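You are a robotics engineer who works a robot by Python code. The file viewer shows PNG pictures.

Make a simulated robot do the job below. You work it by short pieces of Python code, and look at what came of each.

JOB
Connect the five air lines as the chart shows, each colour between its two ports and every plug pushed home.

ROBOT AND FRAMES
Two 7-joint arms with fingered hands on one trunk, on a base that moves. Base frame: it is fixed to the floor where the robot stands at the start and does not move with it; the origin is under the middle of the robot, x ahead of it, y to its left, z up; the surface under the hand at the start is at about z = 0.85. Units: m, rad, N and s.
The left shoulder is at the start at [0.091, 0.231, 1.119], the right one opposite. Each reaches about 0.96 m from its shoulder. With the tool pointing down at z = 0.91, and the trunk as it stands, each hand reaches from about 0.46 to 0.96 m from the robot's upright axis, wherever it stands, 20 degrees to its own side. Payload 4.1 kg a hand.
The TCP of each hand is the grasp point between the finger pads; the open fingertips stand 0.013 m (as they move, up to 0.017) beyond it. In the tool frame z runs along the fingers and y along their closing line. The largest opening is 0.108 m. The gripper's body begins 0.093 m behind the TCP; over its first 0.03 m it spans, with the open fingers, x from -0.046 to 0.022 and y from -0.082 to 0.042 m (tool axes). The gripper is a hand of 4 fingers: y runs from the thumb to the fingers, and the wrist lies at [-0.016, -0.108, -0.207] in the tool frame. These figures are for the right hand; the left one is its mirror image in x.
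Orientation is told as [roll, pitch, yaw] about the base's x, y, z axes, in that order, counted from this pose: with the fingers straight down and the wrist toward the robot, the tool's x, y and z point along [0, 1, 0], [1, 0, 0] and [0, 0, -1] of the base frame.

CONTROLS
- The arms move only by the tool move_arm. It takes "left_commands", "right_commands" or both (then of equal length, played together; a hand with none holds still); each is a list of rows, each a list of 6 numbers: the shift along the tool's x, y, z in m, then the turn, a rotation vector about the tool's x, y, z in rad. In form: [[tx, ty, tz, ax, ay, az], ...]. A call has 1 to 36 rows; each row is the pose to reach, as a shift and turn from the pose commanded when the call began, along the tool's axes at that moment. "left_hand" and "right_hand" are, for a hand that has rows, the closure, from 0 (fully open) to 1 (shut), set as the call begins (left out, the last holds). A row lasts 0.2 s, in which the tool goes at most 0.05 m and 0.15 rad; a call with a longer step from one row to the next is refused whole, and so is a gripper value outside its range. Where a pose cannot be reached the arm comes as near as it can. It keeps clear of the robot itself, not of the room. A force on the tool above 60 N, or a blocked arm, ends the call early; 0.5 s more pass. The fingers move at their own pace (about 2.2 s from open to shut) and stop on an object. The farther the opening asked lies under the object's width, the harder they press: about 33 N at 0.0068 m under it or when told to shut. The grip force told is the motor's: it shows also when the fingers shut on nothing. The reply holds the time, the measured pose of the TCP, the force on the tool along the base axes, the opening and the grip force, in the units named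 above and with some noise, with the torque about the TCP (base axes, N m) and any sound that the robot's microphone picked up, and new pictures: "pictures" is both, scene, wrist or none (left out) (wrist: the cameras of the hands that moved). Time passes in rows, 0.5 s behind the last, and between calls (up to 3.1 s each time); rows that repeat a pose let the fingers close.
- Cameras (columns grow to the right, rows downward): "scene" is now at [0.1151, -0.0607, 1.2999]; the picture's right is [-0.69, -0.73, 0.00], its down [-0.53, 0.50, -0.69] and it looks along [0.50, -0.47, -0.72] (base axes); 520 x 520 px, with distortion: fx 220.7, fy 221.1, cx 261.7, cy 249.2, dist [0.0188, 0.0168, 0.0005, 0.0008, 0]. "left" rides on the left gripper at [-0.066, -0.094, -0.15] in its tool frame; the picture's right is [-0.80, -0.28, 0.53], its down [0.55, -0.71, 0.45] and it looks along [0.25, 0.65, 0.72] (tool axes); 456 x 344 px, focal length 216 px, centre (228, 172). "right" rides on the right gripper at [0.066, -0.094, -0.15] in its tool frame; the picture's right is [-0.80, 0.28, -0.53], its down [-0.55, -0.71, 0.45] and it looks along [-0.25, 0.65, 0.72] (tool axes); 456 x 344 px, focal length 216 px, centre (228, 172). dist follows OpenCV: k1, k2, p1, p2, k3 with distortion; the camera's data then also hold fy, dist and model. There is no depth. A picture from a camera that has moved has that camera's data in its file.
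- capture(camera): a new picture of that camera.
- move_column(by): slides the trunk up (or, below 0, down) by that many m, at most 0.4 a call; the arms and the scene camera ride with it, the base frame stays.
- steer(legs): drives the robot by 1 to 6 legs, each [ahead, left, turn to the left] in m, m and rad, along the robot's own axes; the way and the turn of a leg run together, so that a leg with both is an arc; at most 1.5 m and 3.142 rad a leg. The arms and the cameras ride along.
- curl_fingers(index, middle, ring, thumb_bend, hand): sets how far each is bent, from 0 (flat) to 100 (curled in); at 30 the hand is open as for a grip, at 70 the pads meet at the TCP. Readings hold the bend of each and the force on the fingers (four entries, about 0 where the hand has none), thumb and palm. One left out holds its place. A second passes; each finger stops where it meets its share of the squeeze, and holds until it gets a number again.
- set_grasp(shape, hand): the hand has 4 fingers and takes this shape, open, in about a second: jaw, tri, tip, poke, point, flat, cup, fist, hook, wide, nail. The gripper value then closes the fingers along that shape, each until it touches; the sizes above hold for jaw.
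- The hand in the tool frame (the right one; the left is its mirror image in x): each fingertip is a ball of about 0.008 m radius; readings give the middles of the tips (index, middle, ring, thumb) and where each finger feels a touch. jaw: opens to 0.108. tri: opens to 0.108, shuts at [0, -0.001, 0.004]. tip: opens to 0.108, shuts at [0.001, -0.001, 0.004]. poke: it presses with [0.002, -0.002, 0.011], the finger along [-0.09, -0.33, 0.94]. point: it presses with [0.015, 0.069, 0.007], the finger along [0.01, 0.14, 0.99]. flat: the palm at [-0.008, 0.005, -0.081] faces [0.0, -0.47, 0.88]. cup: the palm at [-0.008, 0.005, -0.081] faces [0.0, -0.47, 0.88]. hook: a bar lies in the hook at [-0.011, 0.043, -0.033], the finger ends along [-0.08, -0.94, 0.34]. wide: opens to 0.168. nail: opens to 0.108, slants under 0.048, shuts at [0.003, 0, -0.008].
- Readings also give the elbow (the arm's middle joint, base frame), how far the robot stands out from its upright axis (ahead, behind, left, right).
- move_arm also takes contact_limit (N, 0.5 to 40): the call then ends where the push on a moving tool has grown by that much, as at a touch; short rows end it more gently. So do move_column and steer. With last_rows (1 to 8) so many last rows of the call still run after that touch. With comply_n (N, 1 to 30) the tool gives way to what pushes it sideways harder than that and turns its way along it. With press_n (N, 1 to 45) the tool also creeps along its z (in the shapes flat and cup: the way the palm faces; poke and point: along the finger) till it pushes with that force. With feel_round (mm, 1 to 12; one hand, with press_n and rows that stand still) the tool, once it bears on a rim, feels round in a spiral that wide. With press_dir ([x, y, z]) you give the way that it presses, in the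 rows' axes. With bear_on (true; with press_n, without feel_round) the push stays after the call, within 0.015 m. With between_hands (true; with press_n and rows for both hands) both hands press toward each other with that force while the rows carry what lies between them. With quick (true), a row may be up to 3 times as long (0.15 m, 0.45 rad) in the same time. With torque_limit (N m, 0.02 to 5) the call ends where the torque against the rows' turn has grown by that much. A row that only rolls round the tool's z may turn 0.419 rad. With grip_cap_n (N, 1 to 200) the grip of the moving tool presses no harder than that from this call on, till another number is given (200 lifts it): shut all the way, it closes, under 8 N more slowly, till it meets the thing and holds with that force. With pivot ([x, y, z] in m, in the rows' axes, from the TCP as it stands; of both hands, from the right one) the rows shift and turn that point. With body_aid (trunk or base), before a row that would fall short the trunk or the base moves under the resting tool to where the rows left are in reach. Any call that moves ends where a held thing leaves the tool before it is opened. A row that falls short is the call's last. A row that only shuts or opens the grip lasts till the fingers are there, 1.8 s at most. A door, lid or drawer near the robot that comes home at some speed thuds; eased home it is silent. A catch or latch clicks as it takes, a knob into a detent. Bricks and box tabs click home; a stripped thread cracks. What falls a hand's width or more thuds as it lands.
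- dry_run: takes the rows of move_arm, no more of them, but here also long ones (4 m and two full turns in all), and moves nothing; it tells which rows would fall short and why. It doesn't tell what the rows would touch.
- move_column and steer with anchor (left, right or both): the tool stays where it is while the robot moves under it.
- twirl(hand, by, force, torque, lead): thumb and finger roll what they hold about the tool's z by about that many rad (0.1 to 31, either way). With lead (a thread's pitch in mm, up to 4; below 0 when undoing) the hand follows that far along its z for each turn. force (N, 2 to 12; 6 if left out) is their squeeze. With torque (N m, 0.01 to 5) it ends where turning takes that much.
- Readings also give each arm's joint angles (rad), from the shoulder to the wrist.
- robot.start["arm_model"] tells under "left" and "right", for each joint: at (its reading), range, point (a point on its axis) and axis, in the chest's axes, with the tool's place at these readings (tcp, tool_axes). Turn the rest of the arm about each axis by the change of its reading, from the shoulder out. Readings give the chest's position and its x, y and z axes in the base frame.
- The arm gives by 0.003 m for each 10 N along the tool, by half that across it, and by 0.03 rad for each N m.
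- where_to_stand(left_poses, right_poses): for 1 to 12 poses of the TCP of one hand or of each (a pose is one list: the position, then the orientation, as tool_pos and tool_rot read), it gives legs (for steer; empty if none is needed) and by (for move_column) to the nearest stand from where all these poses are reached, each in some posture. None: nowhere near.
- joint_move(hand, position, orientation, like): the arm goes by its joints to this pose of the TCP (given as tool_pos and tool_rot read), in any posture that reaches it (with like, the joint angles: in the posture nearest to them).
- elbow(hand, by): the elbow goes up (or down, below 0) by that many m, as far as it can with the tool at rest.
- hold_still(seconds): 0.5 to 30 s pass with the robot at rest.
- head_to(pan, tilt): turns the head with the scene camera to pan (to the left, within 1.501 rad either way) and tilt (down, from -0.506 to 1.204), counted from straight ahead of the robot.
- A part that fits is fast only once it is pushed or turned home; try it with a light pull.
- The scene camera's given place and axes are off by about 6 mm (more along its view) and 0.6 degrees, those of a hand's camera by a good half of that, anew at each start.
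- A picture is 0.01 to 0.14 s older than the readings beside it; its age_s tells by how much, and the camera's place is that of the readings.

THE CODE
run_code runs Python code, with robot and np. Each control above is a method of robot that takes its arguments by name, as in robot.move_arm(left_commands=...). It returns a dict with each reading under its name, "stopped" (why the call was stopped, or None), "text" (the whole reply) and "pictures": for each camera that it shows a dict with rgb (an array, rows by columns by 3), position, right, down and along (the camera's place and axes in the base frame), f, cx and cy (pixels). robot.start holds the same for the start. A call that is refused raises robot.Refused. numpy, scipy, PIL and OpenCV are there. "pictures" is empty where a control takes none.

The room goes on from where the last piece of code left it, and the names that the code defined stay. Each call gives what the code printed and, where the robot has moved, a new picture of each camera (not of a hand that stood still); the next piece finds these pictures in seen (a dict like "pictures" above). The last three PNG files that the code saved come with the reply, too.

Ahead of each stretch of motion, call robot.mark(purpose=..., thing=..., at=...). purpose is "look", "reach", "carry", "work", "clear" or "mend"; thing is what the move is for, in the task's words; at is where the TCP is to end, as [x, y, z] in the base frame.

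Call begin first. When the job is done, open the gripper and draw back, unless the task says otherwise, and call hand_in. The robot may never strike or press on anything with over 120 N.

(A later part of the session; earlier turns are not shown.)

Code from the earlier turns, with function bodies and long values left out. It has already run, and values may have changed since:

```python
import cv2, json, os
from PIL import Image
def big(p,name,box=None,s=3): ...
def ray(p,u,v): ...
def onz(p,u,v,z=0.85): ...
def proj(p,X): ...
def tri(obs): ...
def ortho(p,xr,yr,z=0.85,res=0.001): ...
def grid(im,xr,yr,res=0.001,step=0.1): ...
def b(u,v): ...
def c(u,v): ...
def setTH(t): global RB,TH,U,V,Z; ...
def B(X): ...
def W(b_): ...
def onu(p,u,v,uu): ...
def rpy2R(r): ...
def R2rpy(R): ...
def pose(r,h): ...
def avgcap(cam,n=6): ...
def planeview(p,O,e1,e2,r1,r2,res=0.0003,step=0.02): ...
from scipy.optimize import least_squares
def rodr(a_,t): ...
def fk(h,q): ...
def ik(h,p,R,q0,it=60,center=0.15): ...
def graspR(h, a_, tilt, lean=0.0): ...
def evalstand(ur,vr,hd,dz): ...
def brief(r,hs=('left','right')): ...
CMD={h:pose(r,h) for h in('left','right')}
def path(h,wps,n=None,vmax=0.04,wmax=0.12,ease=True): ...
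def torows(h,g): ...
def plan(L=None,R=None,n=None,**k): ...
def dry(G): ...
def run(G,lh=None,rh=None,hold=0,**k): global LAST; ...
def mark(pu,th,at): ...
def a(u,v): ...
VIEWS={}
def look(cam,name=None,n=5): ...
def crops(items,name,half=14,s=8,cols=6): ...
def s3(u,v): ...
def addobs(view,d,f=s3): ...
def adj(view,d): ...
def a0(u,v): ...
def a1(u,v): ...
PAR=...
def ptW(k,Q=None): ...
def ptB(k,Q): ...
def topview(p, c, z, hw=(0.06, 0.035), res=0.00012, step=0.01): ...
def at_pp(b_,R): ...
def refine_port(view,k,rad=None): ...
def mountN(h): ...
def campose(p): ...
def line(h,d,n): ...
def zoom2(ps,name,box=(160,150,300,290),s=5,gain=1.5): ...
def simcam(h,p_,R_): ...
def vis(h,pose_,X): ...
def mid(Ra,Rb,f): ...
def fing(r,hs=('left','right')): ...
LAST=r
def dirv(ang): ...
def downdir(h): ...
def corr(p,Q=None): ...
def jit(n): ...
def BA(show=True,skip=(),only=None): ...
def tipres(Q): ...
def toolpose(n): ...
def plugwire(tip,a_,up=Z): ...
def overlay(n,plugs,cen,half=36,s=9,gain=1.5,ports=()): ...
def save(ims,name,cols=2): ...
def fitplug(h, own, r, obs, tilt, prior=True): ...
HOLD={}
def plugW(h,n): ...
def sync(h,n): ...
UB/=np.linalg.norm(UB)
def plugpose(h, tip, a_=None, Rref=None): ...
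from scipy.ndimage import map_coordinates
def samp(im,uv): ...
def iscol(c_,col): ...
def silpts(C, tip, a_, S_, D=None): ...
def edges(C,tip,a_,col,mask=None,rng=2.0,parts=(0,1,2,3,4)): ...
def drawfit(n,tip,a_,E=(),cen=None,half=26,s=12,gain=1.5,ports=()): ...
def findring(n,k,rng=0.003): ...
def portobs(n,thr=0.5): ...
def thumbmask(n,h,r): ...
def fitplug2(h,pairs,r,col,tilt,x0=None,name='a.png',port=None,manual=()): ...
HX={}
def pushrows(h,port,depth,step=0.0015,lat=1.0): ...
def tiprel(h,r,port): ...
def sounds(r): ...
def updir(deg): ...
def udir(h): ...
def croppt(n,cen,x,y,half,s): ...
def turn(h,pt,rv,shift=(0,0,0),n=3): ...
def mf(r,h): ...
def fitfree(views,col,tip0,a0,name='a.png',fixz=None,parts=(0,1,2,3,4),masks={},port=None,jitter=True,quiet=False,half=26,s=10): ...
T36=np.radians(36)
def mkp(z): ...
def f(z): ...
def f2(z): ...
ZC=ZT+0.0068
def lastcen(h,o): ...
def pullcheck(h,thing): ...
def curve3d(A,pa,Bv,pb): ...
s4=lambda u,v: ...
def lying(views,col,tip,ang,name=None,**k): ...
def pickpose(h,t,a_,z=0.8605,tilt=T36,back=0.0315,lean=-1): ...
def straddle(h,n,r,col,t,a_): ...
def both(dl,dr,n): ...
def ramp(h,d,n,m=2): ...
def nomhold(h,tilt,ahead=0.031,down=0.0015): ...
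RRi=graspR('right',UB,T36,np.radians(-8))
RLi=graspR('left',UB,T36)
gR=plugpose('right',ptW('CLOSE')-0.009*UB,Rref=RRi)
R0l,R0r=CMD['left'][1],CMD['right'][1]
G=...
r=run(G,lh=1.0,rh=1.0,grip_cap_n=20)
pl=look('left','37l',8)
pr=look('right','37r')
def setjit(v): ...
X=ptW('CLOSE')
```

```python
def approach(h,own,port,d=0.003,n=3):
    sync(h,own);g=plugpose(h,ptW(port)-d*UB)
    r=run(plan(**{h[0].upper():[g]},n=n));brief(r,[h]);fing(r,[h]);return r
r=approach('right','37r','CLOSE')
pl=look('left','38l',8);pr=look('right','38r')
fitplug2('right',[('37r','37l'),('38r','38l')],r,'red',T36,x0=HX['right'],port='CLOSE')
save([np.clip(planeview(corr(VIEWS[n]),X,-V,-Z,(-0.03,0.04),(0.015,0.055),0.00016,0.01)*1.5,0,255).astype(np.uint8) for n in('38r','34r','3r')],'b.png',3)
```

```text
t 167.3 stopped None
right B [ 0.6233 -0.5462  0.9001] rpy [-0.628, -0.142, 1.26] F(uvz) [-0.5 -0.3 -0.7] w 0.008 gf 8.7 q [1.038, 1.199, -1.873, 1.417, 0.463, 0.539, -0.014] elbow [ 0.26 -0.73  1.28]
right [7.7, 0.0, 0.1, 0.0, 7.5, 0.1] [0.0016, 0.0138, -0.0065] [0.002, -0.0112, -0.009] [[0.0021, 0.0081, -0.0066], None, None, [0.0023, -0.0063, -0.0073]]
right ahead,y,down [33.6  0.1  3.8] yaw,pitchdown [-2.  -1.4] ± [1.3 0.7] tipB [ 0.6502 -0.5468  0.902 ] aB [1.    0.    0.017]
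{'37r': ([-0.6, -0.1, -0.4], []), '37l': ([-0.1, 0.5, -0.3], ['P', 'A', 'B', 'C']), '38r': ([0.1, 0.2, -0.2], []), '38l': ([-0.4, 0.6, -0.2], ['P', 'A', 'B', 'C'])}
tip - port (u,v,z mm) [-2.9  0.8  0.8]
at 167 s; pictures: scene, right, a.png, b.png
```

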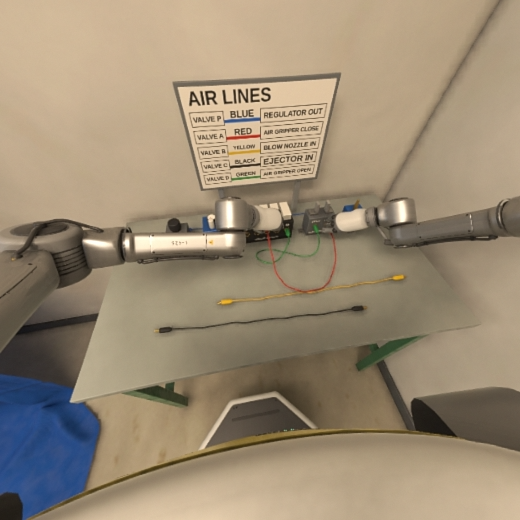

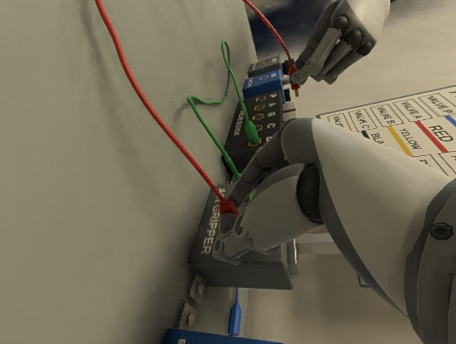

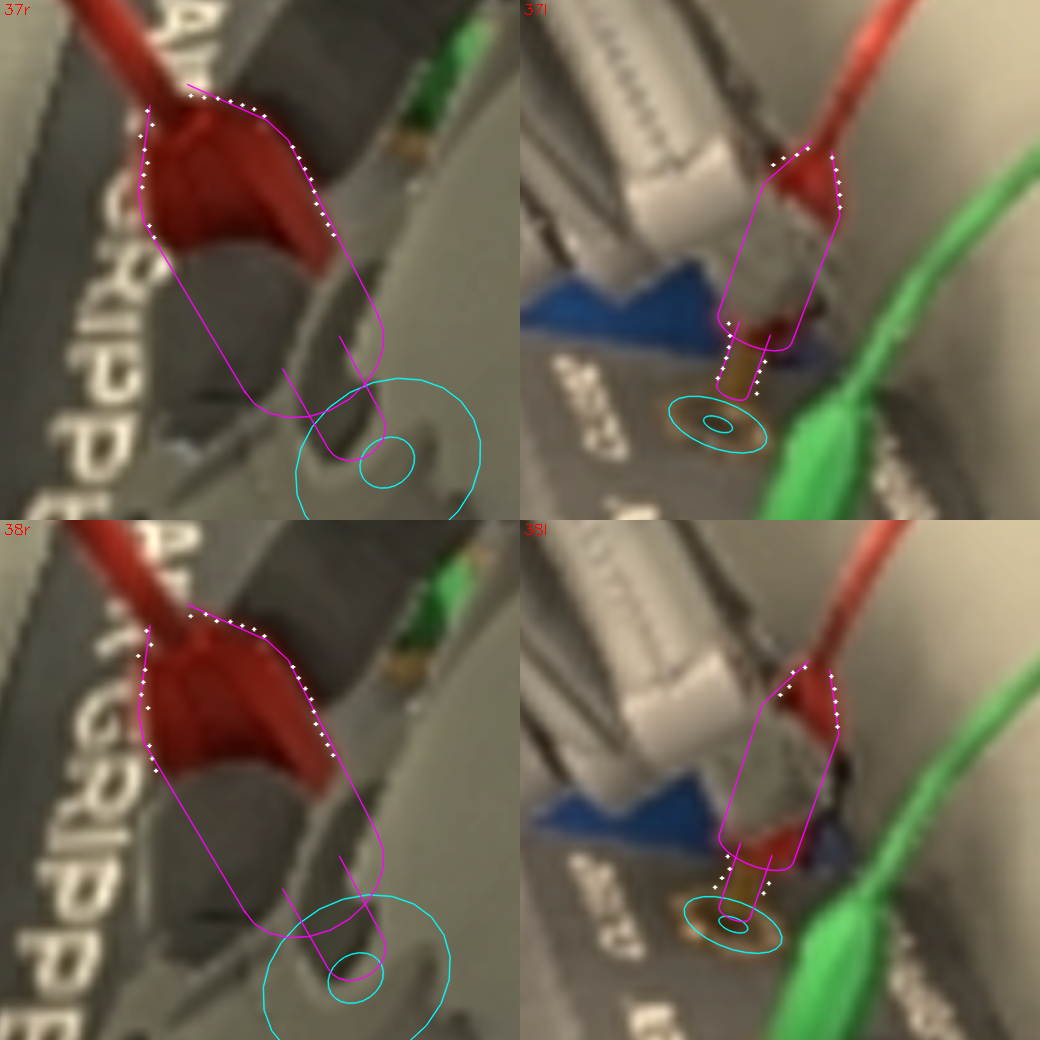

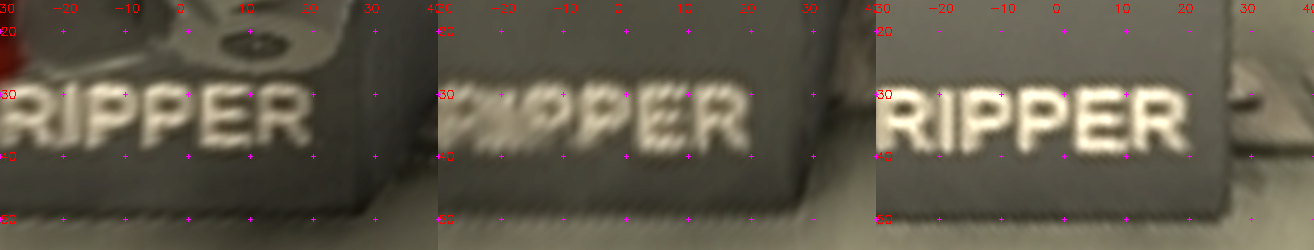

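```python
def enter(h,own,port,thing,bias=(0,0)):
    sync(h,own);p0,Rs=CMD[h];tip=p0+Rs@HOLD[h][0];e=ptW(port)+bias[0]*V+bias[1]*Z-tip;d=e@UB;e=e-d*UB
    u0=pose(LAST,h)[0]@UB
    s=[0.0007,0.0015]+list(np.arange(0.003,d+0.0125,0.002))
    G={h:[(p0+UB*x+e*min(1,(i+1)/2),Rs) for i,x in enumerate(s)]}
    mark('work',thing,G[h][-1][0])
    r=run(G,contact_limit=6);brief(r,[h]);fing(r,[h])
    dep=pose(r,h)[0]@UB-u0-d;print('depth mm',round(dep*1000,1),sounds(r));return r,dep
def home(h,port):
    r=run(line(h,(0,0,0),7),**{h[0]+'h':1.0},grip_cap_n=200,press_n=20,press_dir=udir(h));brief(r,[h]);fing(r,[h]);print(mf(r,h),tiprel(h,r,port),sounds(r))
    return r,bool(sounds(r))
r,dep=enter('right','38r','CLOSE','red plug into air gripper CLOSE',bias=(0,0.0005))
if dep>0.003:
    r,ok=home('right','CLOSE')
    if ok: r=pullcheck('right','red plug in air gripper CLOSE')
pl=look('left','39l',8);pr=look('right','39r')
fitplug2('right',[('39r','39l')],r,'red',T36,x0=HX['right'],port='CLOSE')
```

```text
t 169.6 stopped stopped in row 9 (right hand): the force on the tool changed by as much as was asked; the commanded pose now lies on the row's line, as far along as the tool got
right B [ 0.6322 -0.5488  0.8992] rpy [-0.628, -0.142, 1.258] F(uvz) [ 2.1 -1.  -0.5] w 0.0066 gf 19.5 q [1.047, 1.18, -1.881, 1.377, 0.459, 0.56, 0.005] elbow [ 0.27 -0.72  1.28]
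right [16.9, 0.0, 0.1, 0.0, 17.9, 0.0] [0.0016, 0.0138, -0.0065] [0.002, -0.0112, -0.009] [[0.0012, 0.0083, -0.006], None, None, [0.0002, -0.0063, -0.0038]]
depth mm 6.0 []
t 171.4 stopped None
right B [ 0.6413 -0.5485  0.9004] rpy [-0.625, -0.147, 1.259] F(uvz) [-13.5  -0.    0.5] w 0.0085 gf 32.7 q [1.063, 1.148, -1.899, 1.323, 0.454, 0.588, 0.035] elbow [ 0.27 -0.71  1.28]
right [31.0, 0.1, 0.0, 0.0, 31.6, 0.1] [0.0034, 0.0121, -0.0084] [0.0013, -0.0128, -0.0087] [[-0.0006, 0.0072, -0.0035], None, None, [-0.0019, -0.0067, -0.002]]
[-11.4  -2.1   0.3] [15.7 -0.   1.4] ['heard: snap']
pull [ 6.5 -1.8 -0.1] [ 2.  -1.1 -0.3] [] None [ 0.6393 -0.548   0.8995]
right ahead,y,down [33.7  0.2  4.1] yaw,pitchdown [-5.4 -4.1] ± [2.5 1.8] tipB [ 0.665  -0.5519  0.9023] aB [ 0.996 -0.069  0.058]
{'39r': ([-0.3, 0.1, -1.1], []), '39l': ([-0.2, 0.6, -0.2], ['P', 'A', 'B', 'C'])}
tip - port (u,v,z mm) [11.8 -4.3  1.2]
at 173 s; pictures: scene, right, a.png
```

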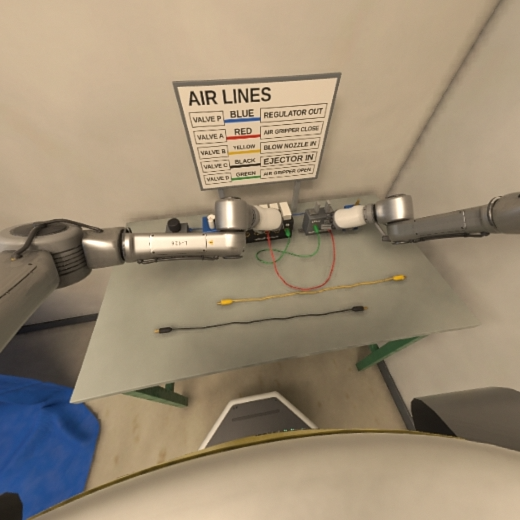

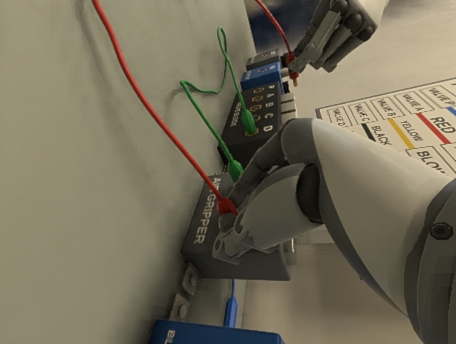

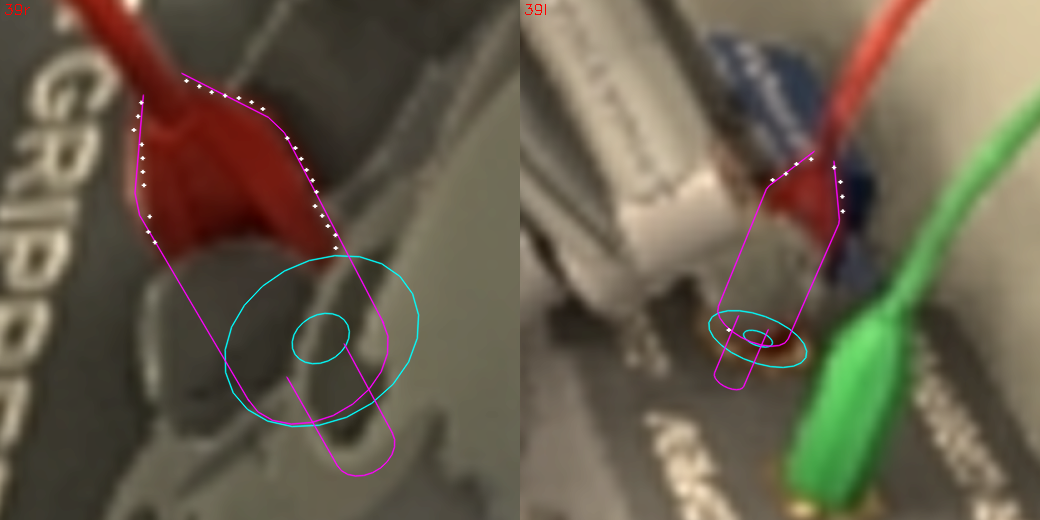

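```python
fitplug2('left',[('39l','39r')],r,'red',T36,x0=HX['left'],name='b.png')
sync('left','39l');CMD['right']=pose(r,'right');p0,Rs=CMD['right']
mark('clear','red plug in air gripper CLOSE',p0+W((-0.012,0,0.035)))
r=run({'right':[(p0,Rs)]*2},rh=0.8);fing(r,['right'])
gL=plugpose('left',ptW('A')-0.008*UB,Rref=graspR('left',UB,T36))
G=plan(R=[(p0+W((-0.014,-0.003,0.03)),Rs),at_pp((0.60,-0.535,0.965),graspR('right',UB,np.radians(33)))],
       L=[(gL[0]+W((-0.006,-0.003,0.025)),gL[1]),gL],vmax=0.015)
mark('carry','red line to valve A',gL[0])
r=run(G);brief(r);fing(r,['left'])
pl=look('left','40l');pr=look('right','40r',10)
fitplug2('left',[('39l','39r'),('40l','40r')],r,'red',T36,x0=HX['left'],port='A')
```

```text
left ahead,y,down [32.5 -0.5  2. ] yaw,pitchdown [ 3.7 -1.5] ± [1.7 0.7] tipB [ 0.6354 -0.3046  0.9701] aB [ 0.997 -0.066  0.03 ]
{'39l': ([-0.3, 0.6, -0.2], ['P', 'A', 'B', 'C']), '39r': ([-0.2, 0.1, -1.1], [])}
right [0.0, 0.1, 0.0, 0.0, 0.0, 0.1] [0.0023, 0.0194, -0.0072] [0.0002, -0.0191, -0.0088] None
t 177.8 stopped None
left B [ 0.618  -0.2733  0.9014] rpy [0.602, 0.003, -1.853] F(uvz) [ 0.5 -0.3 -0.8] w 0.011 gf 9.2 q [0.998, 0.447, -1.459, 1.585, 0.349, -0.649, 0.126] elbow [0.37 0.14 1.15]
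right B [ 0.6018 -0.5342  0.9581] rpy [-0.574, -0.002, 1.227] F(uvz) [-0.   0.4  0.5] w 0.0217 gf 0.1 q [1.25, 1.321, -1.995, 1.672, 0.297, 0.3, 0.19] elbow [ 0.25 -0.74  1.35]
left [7.9, 0.0, 0.0, 0.1, 7.8, 0.0] [-0.0026, 0.0139, -0.0073] [-0.0017, -0.0121, -0.009] [[-0.0022, 0.0082, -0.008], None, None, [-0.0013, -0.0058, -0.009]]
left ahead,y,down [32.3 -0.2  2. ] yaw,pitchdown [ 5.7 -1.6] ± [1.3 0.6] tipB [ 0.6439 -0.2756  0.9021] aB [ 1.    -0.031  0.001]
{'39l': ([-0.3, 0.6, -0.2], ['P', 'A', 'B', 'C']), '39r': ([-0.2, 0.1, -0.9], []), '40l': ([-0.0, -0.5, -0.3], ['P']), '40r': ([-0.3, 0.0, -0.3], [])}
tip - port (u,v,z mm) [-8.4 -1.1  1. ]
at 178 s; pictures: scene, right, left, b.png, a.png
```

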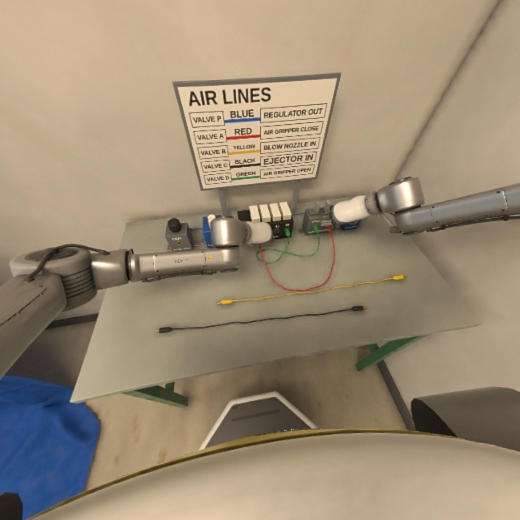

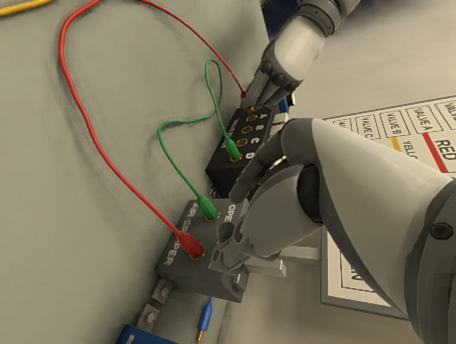

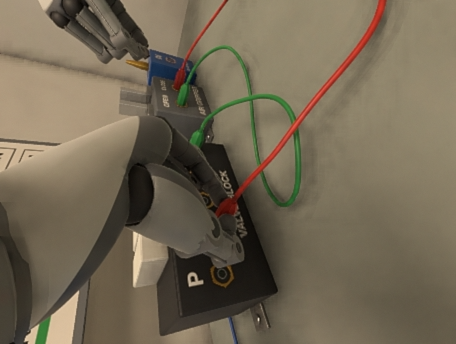

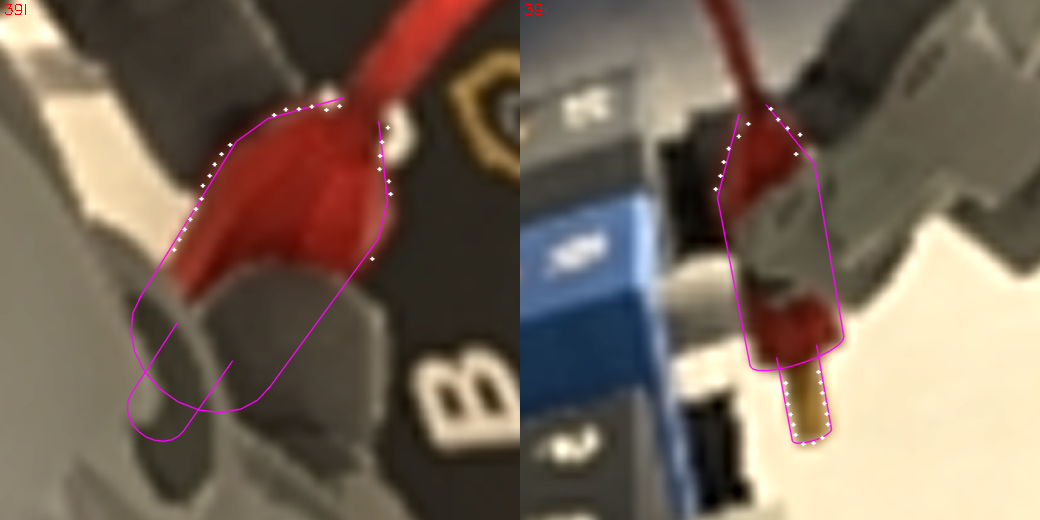

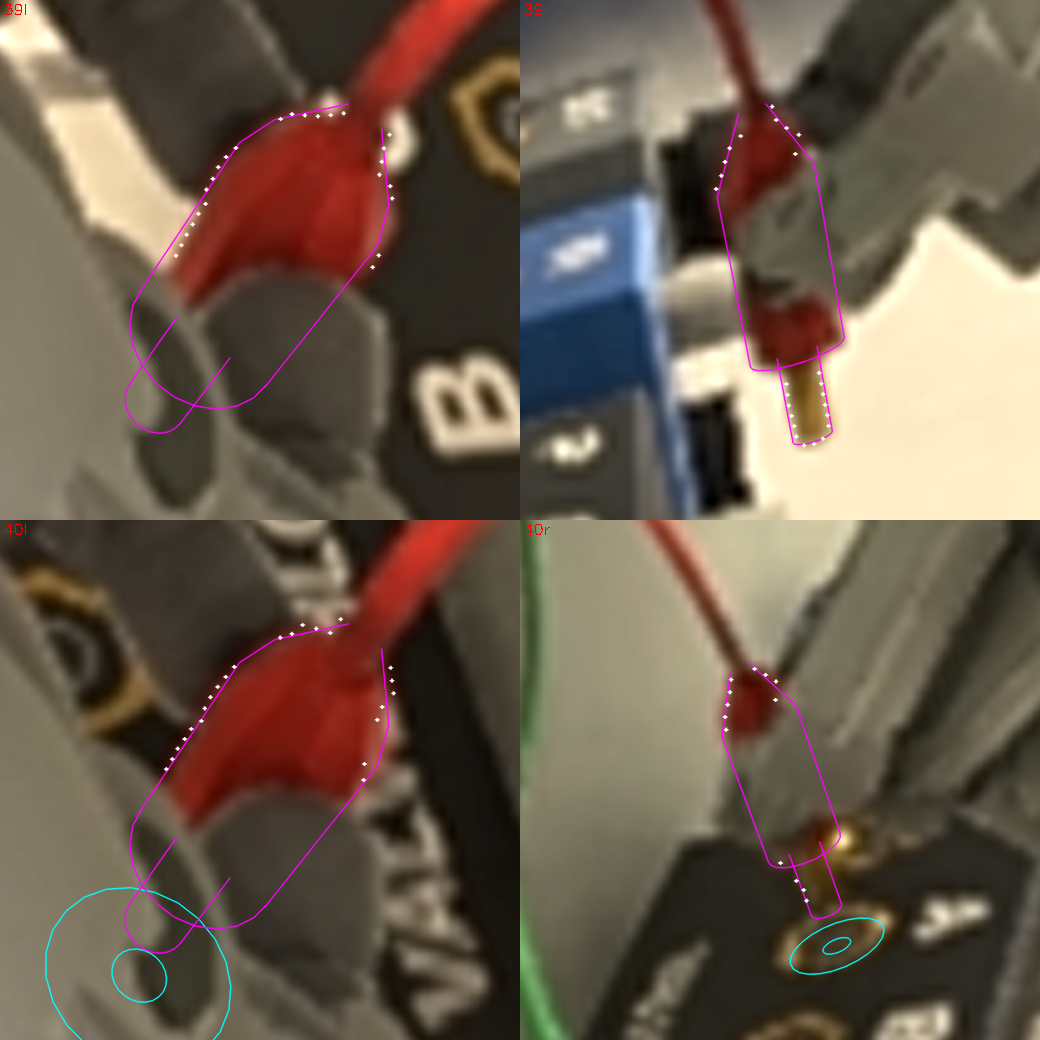

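```python
R40=r
fitplug2('left',[('37l','37r'),('38l','38r'),('39l','39r'),('40l','40r')],r,'red',T36,x0=HX['left'],port='A',name=None)
r=approach('left','40l','A')
pl=look('left','41l',8);pr=look('right','41r',10)
fitplug2('left',[('38l','38r'),('39l','39r'),('40l','40r'),('41l','41r')],r,'red',T36,x0=HX['left'],port='A',name=None)
t,a_=plugW('left','41l')
save([drawfit('41l',t,a_,ports=['A','P','B'],half=45,s=7),drawfit('41r',t,a_,ports=['A','B'],half=21,s=15,cen=t-0.012*a_,gain=2.2)],'a.png')
```

```text
left ahead,y,down [32.5 -0.3  2.1] yaw,pitchdown [ 4.4 -2. ] ± [1.  0.4] tipB [ 0.6442 -0.2749  0.9022] aB [ 1.    -0.01   0.008]
{'37l': ([-0.1, 0.5, -0.3], ['P', 'A', 'B', 'C']), '37r': ([-0.6, 0.2, -0.4], []), '38l': ([-0.4, 0.6, -0.3], ['P', 'A', 'B', 'C']), '38r': ([0.1, -0.1, 0.0], []), '39l': ([-0.3, 0.6, -0.1], ['P', 'A', 'B', 'C']), '39r': ([-0.1, 0.1, -0.9], []), '40l': ([0.0, -0.5, -0.3], ['P']), '40r': ([-0.3, 0.0, -0.2], [])}
tip - port (u,v,z mm) [-8.1 -0.4  1.1]
t 178.8 stopped None
left B [ 0.6236 -0.2732  0.8991] rpy [0.599, 0.004, -1.845] F(uvz) [ 0.9  0.4 -0.6] w 0.011 gf 8.9 q [1.002, 0.44, -1.457, 1.566, 0.356, -0.644, 0.124] elbow [0.37 0.13 1.15]
left [7.8, 0.1, 0.0, 0.0, 7.7, 0.0] [-0.0026, 0.0139, -0.0073] [-0.0017, -0.0121, -0.009] [[-0.0038, 0.0082, -0.0077], None, None, [-0.0018, -0.0063, -0.0092]]
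left ahead,y,down [32.5 -0.2  1.8] yaw,pitchdown [ 4.2 -2.1] ± [0.9 0.4] tipB [ 0.6493 -0.2745  0.9013] aB [1.    0.002 0.008]
{'38l': ([-0.3, 0.5, -0.4], ['P', 'A', 'B', 'C']), '38r': ([0.1, -0.1, 0.2], []), '39l': ([-0.3, 0.6, -0.2], ['P', 'A', 'B', 'C']), '39r': ([-0.1, 0.1, -0.6], []), '40l': ([-0.0, -0.5, -0.3], ['P']), '40r': ([-0.3, 0.0, -0.2], []), '41l': ([-0.3, 0.2, -1.2], ['P']), '41r': ([-0.2, -0.1, -0.3], [])}
tip - port (u,v,z mm) [-3.  -0.   0.2]
at 179 s; pictures: scene, left, a.png
```

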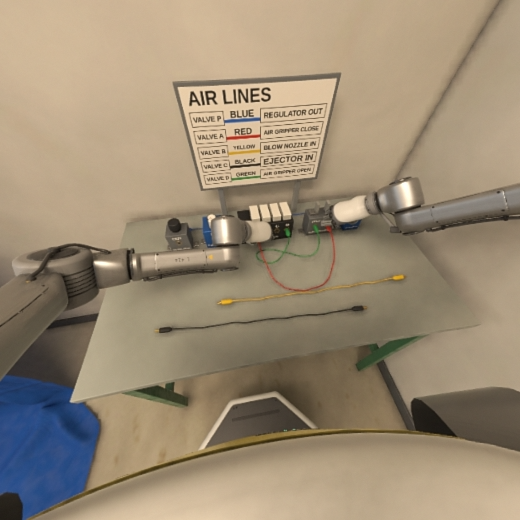

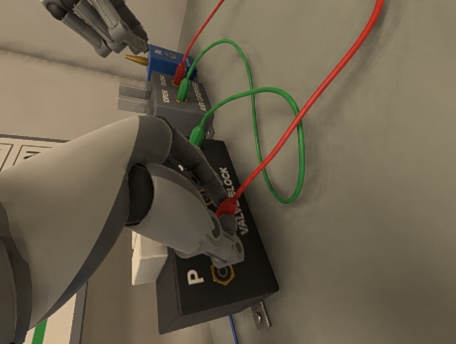

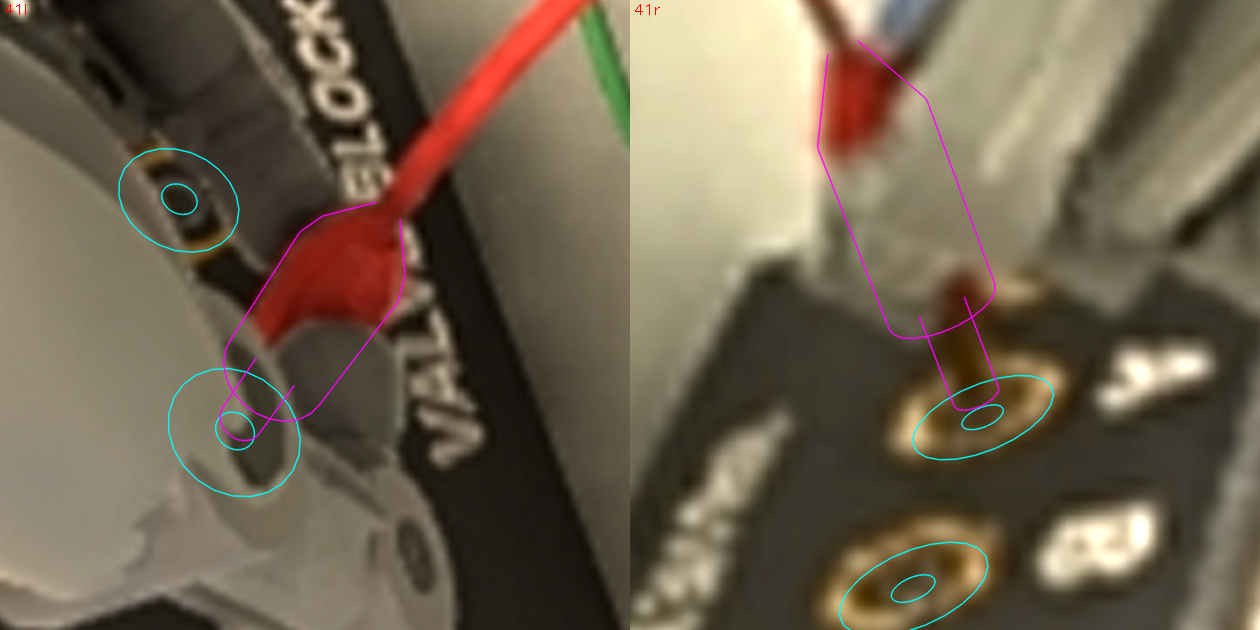

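```python
r,dep=enter('left','41l','A','red plug into valve A')
if dep>0.003:
    r,ok=home('left','A')
    if ok: r=pullcheck('left','red plug in valve A')
pl=look('left','42l');pr=look('right','42r');ps=look('scene','42s')
for n in('42l','42r','42s'):VIEWS[n]['name']=n
Cs=corr(ps)
Image.fromarray(grid(ortho(Cs,(0.0,0.8),(-1.0,0.1),ZC),(0.0,0.8),(-1.0,0.1))).save('a.png')
```

```text
t 181.0 stopped stopped in row 9 (left hand): the force on the tool changed by as much as was asked; the commanded pose now lies on the row's line, as far along as the tool got
left B [ 0.6331 -0.2714  0.8992] rpy [0.604, 0.005, -1.84] F(uvz) [2.7 2.4 0.2] w 0.0096 gf 20.2 q [1.012, 0.435, -1.457, 1.538, 0.374, -0.628, 0.112] elbow [0.38 0.13 1.15]
left [14.5, 0.0, 0.1, 0.0, 16.9, 0.0] [-0.0072, 0.0122, -0.008] [-0.0022, -0.0101, -0.0091] [[-0.0061, 0.0073, -0.008], None, None, [-0.003, -0.0052, -0.008]]
depth mm 6.4 []
t 182.7 stopped None
left B [ 0.6404 -0.2738  0.8995] rpy [0.588, -0.004, -1.844] F(uvz) [-12.4   0.5   0.1] w 0.0113 gf 33.4 q [1.03, 0.426, -1.463, 1.499, 0.419, -0.593, 0.094] elbow [0.38 0.13 1.15]
left [30.2, 0.0, 0.2, 0.0, 30.7, 0.1] [-0.0033, 0.0127, -0.0086] [-0.0019, -0.0115, -0.0101] [[-0.0011, 0.0079, -0.0056], None, None, [-0.0008, -0.0054, -0.0062]]
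[-12.4   0.    0.2] [14.2 -0.3  2.1] ['heard: snap']
pull [ 5.3 -2.3 -0.4] [ 2.6 -2.4  0.2] [] None [ 0.6377 -0.2747  0.8979]
at 184 s; pictures: scene, left, a.png
```

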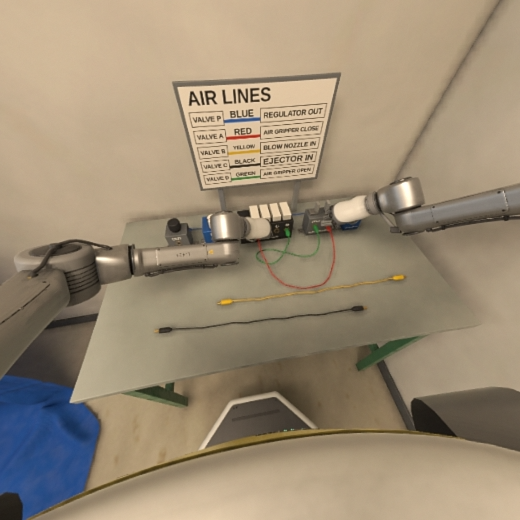

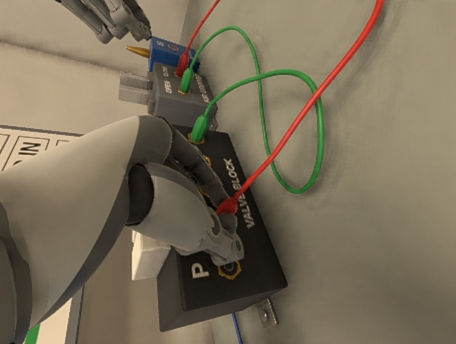

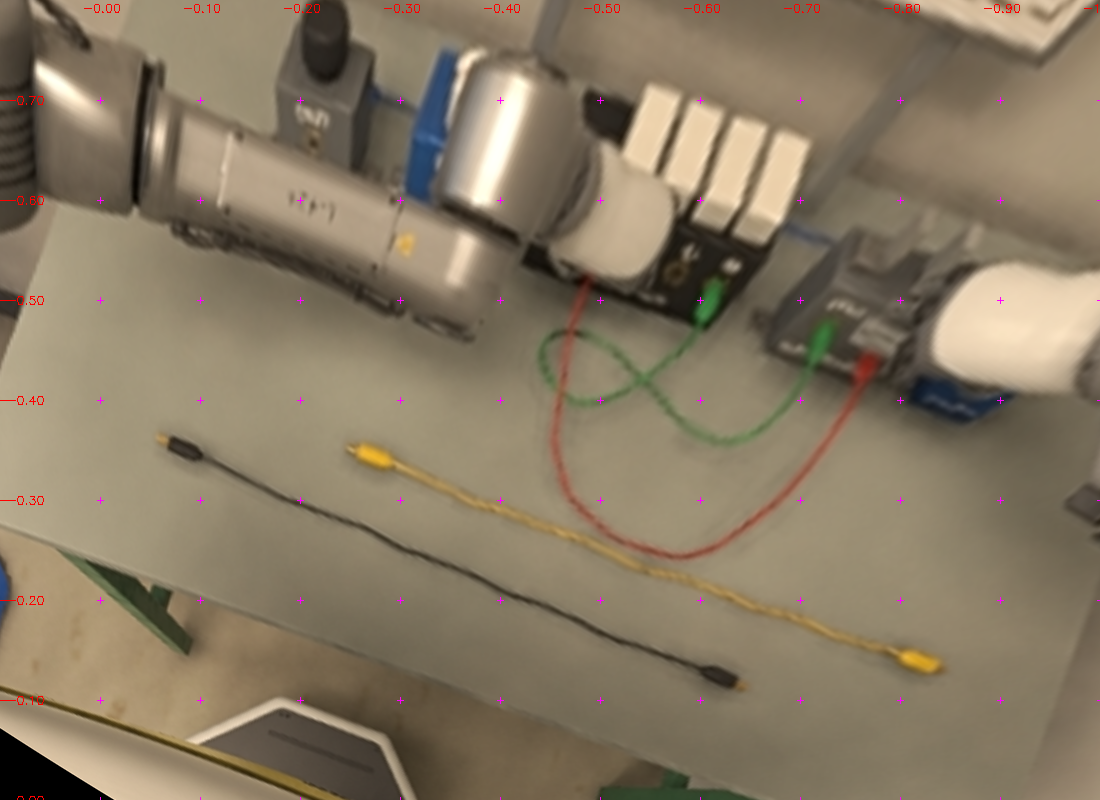

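```python
CMD['left']=pose(r,'left');sync('right','42r');p0,Rs=CMD['left']
mark('clear','red plug in valve A',p0+W((-0.012,0,0.035)))
r=run({'left':[(p0,Rs)]*2},lh=0.78)
tyL,tyR=W((0.415,-0.112,ZC)),W((0.411,-0.748,ZC))
gL=pickpose('left',tyL,V,z=0.90);gR=pickpose('right',tyR,-V,z=0.90)
G=plan(L=[(p0+W((-0.012,0,0.035)),Rs),at_pp((0.52,-0.20,0.96),mid(Rs,gL[1],0.55)),gL],
       R=[at_pp((0.51,-0.63,0.965),mid(CMD['right'][1],gR[1],0.55)),gR],vmax=0.035)
print(len(G['left']),dry(G))
```

```text
14 every row is in reach
left fingertips at the last pose, as now bent (base frame): [[0.359, -0.282, 0.898], [0.33, -0.289, 0.94], [0.329, -0.279, 0.955], [0.321, -0.269, 0.899]]
right fingertips at the last pose, as now bent (base frame): [[0.16, -0.82, 0.899], [0.143, -0.796, 0.941], [0.137, -0.804, 0.958], [0.124, -0.808, 0.9]]
at 186 s; pictures: scene, left
```

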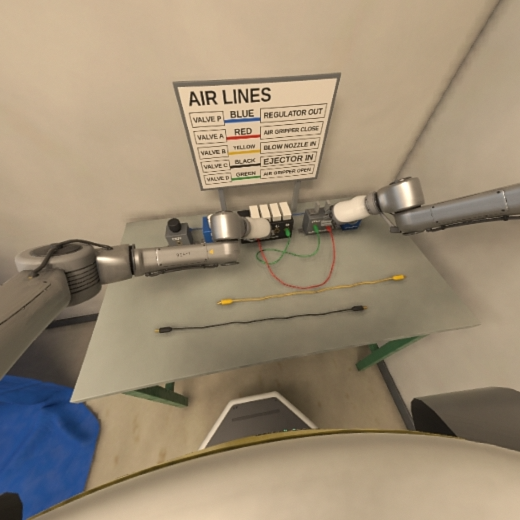

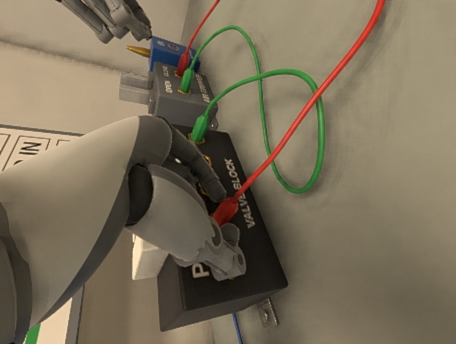

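```python
mark('reach','yellow line plugs',gR[0])
r=run(G,lh=0.76,rh=0.76);brief(r)
pl=look('left','43l');pr=look('right','43r')
def blobtip(n,col,tip,a_):
    # coarse search of the lying plug by colour overlap
    C=corr(VIEWS[n]);m=cv2.GaussianBlur(iscol(C['rgb'].astype(float),col).astype(np.float32),(0,0),0.8);y_=np.cross(Z,a_);best=None
    pts=np.array([-a_*s+y_*w+Z*hh for s in np.linspace(0.015,0.04,8) for w,hh in((0,0),(0.005,0),(-0.005,0),(0,0.005),(0,-0.005))])
    for i in np.arange(-0.015,0.0151,0.001):
        for j in np.arange(-0.015,0.0151,0.001):
            q=proj(C,tip+i*a_+j*y_+pts);s=map_coordinates(m,q[:,::-1].T,order=1).sum()
            if best is None or s>best[0]:best=(s,tip+i*a_+j*y_)
    return best[1]
for n in('43l','43r'):VIEWS[n]['name']=n
tL,aL,i1=fitfree(['43l'],'yellow',blobtip('43l','yellow',tyL,V),V,fixz=ZC,name=None)
tR,aR,i2=fitfree(['43r'],'yellow',blobtip('43r','yellow',tyR,-V),-V,fixz=ZC,name=None)
save(i1+i2,'a.png')
```

```text
t 190.5 stopped None
left B [ 0.414  -0.1364  0.8926] rpy [0.631, -0.02, -0.349] F(uvz) [-1.2 -0.9 -0.1] w 0.0266 gf 0.1 q [0.318, 0.054, -1.115, 1.765, -0.616, -2.014, 0.735] elbow [0.16 0.04 0.96]
right B [ 0.4113 -0.7234  0.8926] rpy [-0.627, -0.016, -0.35] F(uvz) [-0.5  0.1  0. ] w 0.0252 gf 0.1 q [0.059, 1.358, -0.904, 2.063, -0.119, -1.145, 1.121] elbow [ 0.05 -0.79  1.22]
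tip [ 0.417  -0.1148  0.8571] a [0.016 1.    0.   ] yaw 89.1 n [61] rms 0.55 
tip [ 0.4113 -0.7481  0.8571] a [-0.018 -1.     0.   ] yaw -91.0 n [61] rms 0.53
at 190 s; pictures: scene, right, left, a.png
```

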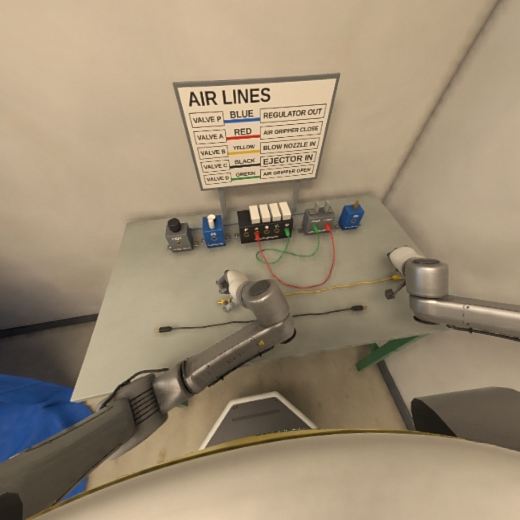

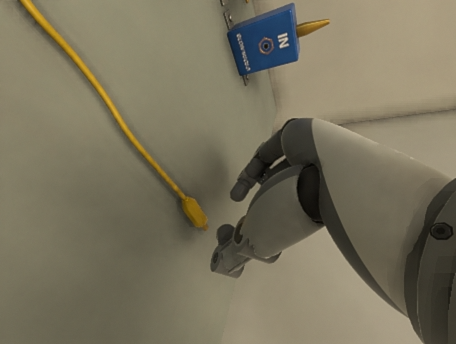

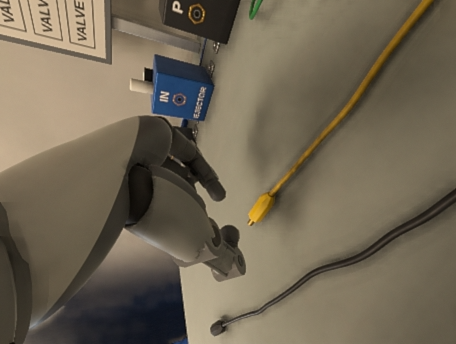

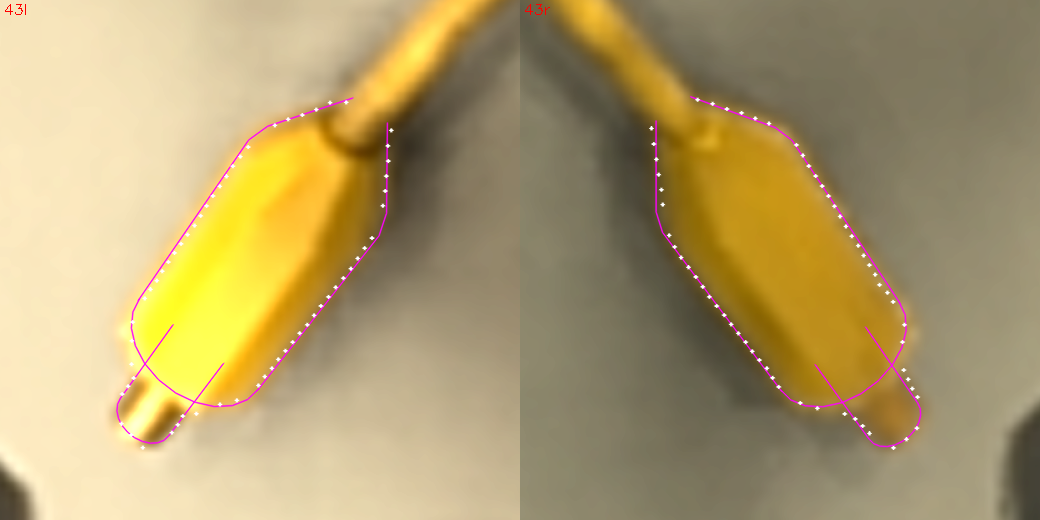

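```python
def grasp2(tL,aL,tR,aR,nl,nr,thing,**k):
    sync('left',nl);sync('right',nr)
    gL=pickpose('left',tL,aL,z=0.8615,back=0.032,**k);gR=pickpose('right',tR,aR,z=0.8615,back=0.032,**k)
    G=plan(L=[(gL[0]+0.012*Z,gL[1]),gL],R=[(gR[0]+0.012*Z,gR[1]),gR],vmax=0.012)
    print(dry(G).split('\n')[0])
    mark('reach',thing+' plugs',gR[0])
    r=run(G);brief(r);fing(r)
    if r['stopped']: return r
    r=run(both((0,0,0),(0,0,0),5),press_n=3);brief(r);fing(r)
    r=run(both((0,0,0),(0,0,0),5),lh=1.0,rh=1.0,grip_cap_n=8,press_n=3);fing(r)
    mark('carry',thing,CMD['right'][0]+0.016*Z)
    r=run(both((0,0,0.016),(0,0,0.016),2));brief(r);fing(r)
    return r
r=grasp2(tL,aL,tR,aR,'43l','43r','yellow line')
pl=look('left','44l');pr=look('right','44r');zoom2([pl,pr],'a.png')
```

```text
every row is in reach
t 191.7 stopped None
left B [ 0.4173 -0.1432  0.8561] rpy [0.627, -0.015, -0.362] F(uvz) [ 0.5  0.2 -0.3] w 0.0266 gf 0.1 q [0.297, 0.054, -1.127, 1.672, -0.604, -1.922, 0.792] elbow [0.15 0.05 0.96]
right B [ 0.4123 -0.7191  0.8555] rpy [-0.634, -0.02, -0.366] F(uvz) [ 0.6  1.4 -0.8] w 0.0252 gf 0.0 q [0.066, 1.271, -0.941, 1.972, -0.182, -1.145, 1.14] elbow [ 0.05 -0.78  1.19]
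left [0.1, 0.0, 0.1, 0.0, 0.0, 0.0] [-0.0025, 0.0208, -0.0076] [-0.0003, -0.0208, -0.009] None
right [0.0, 0.0, 0.1, 0.0, 0.0, 0.0] [0.0021, 0.0208, -0.0079] [0.0004, -0.0212, -0.0084] None
t 192.9 stopped None
left B [ 0.417  -0.1385  0.8527] rpy [0.624, -0.019, -0.365] F(uvz) [ 0.8 -0.5  3.6] w 0.0266 gf 0.0 q [0.291, 0.061, -1.126, 1.672, -0.606, -1.911, 0.798] elbow [0.15 0.05 0.96]
right B [ 0.4125 -0.7219  0.8536] rpy [-0.634, -0.02, -0.366] F(uvz) [ 0.9 -0.2  1.8] w 0.0264 gf 0.0 q [0.065, 1.269, -0.941, 1.96, -0.185, -1.134, 1.143] elbow [ 0.05 -0.78  1.19]
left [3.8, 0.0, 0.0, 0.1, 0.0, 0.0] [-0.0012, 0.0207, -0.0082] [-0.0003, -0.0208, -0.009] [[-0.0046, 0.0174, 0.0014], None, None, None]
right [1.4, 0.1, 0.0, 0.0, 1.3, 0.1] [0.0025, 0.0196, -0.0086] [0.0004, -0.0212, -0.0084] [[0.0046, 0.0178, 0.0012], None, None, [0.0053, -0.0171, 0.0008]]
left [7.0, 0.0, 0.1, 0.1, 7.1, 0.1] [-0.0024, 0.0145, -0.0079] [-0.0022, -0.0121, -0.0093] [[-0.0035, 0.0096, -0.0073], None, None, [-0.0029, -0.006, -0.0073]]
right [7.5, 0.0, 0.0, 0.0, 7.4, 0.1] [0.0031, 0.0128, -0.0072] [0.0023, -0.0135, -0.0092] [[0.0032, 0.0084, -0.0061], None, None, [0.003, -0.008, -0.0073]]
t 195.7 stopped None
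left B [ 0.417  -0.1407  0.869 ] rpy [0.625, -0.016, -0.365] F(uvz) [-0.2  0.2 -0.8] w 0.0107 gf 3.4 q [0.3, 0.054, -1.115, 1.709, -0.609, -1.946, 0.763] elbow [0.16 0.04 0.96]
right B [ 0.4122 -0.7216  0.8684] rpy [-0.634, -0.018, -0.366] F(uvz) [ 0.4  0.6 -1.1] w 0.0121 gf 3.6 q [0.063, 1.299, -0.925, 2.004, -0.161, -1.152, 1.133] elbow [ 0.05 -0.78  1.2 ]
left [2.7, 0.0, 0.0, 0.0, 2.8, 0.0] [-0.0021, 0.0145, -0.007] [-0.0022, -0.0121, -0.0093] [[-0.002, 0.0081, -0.007], None, None, [-0.0019, -0.0043, -0.0087]]
right [2.7, 0.1, 0.0, 0.1, 2.7, 0.1] [0.0031, 0.0128, -0.0072] [0.0013, -0.0131, -0.0085] [[0.0019, 0.0077, -0.0078], None, None, [0.0028, -0.0063, -0.0085]]
at 196 s; pictures: scene, right, left, a.png
```

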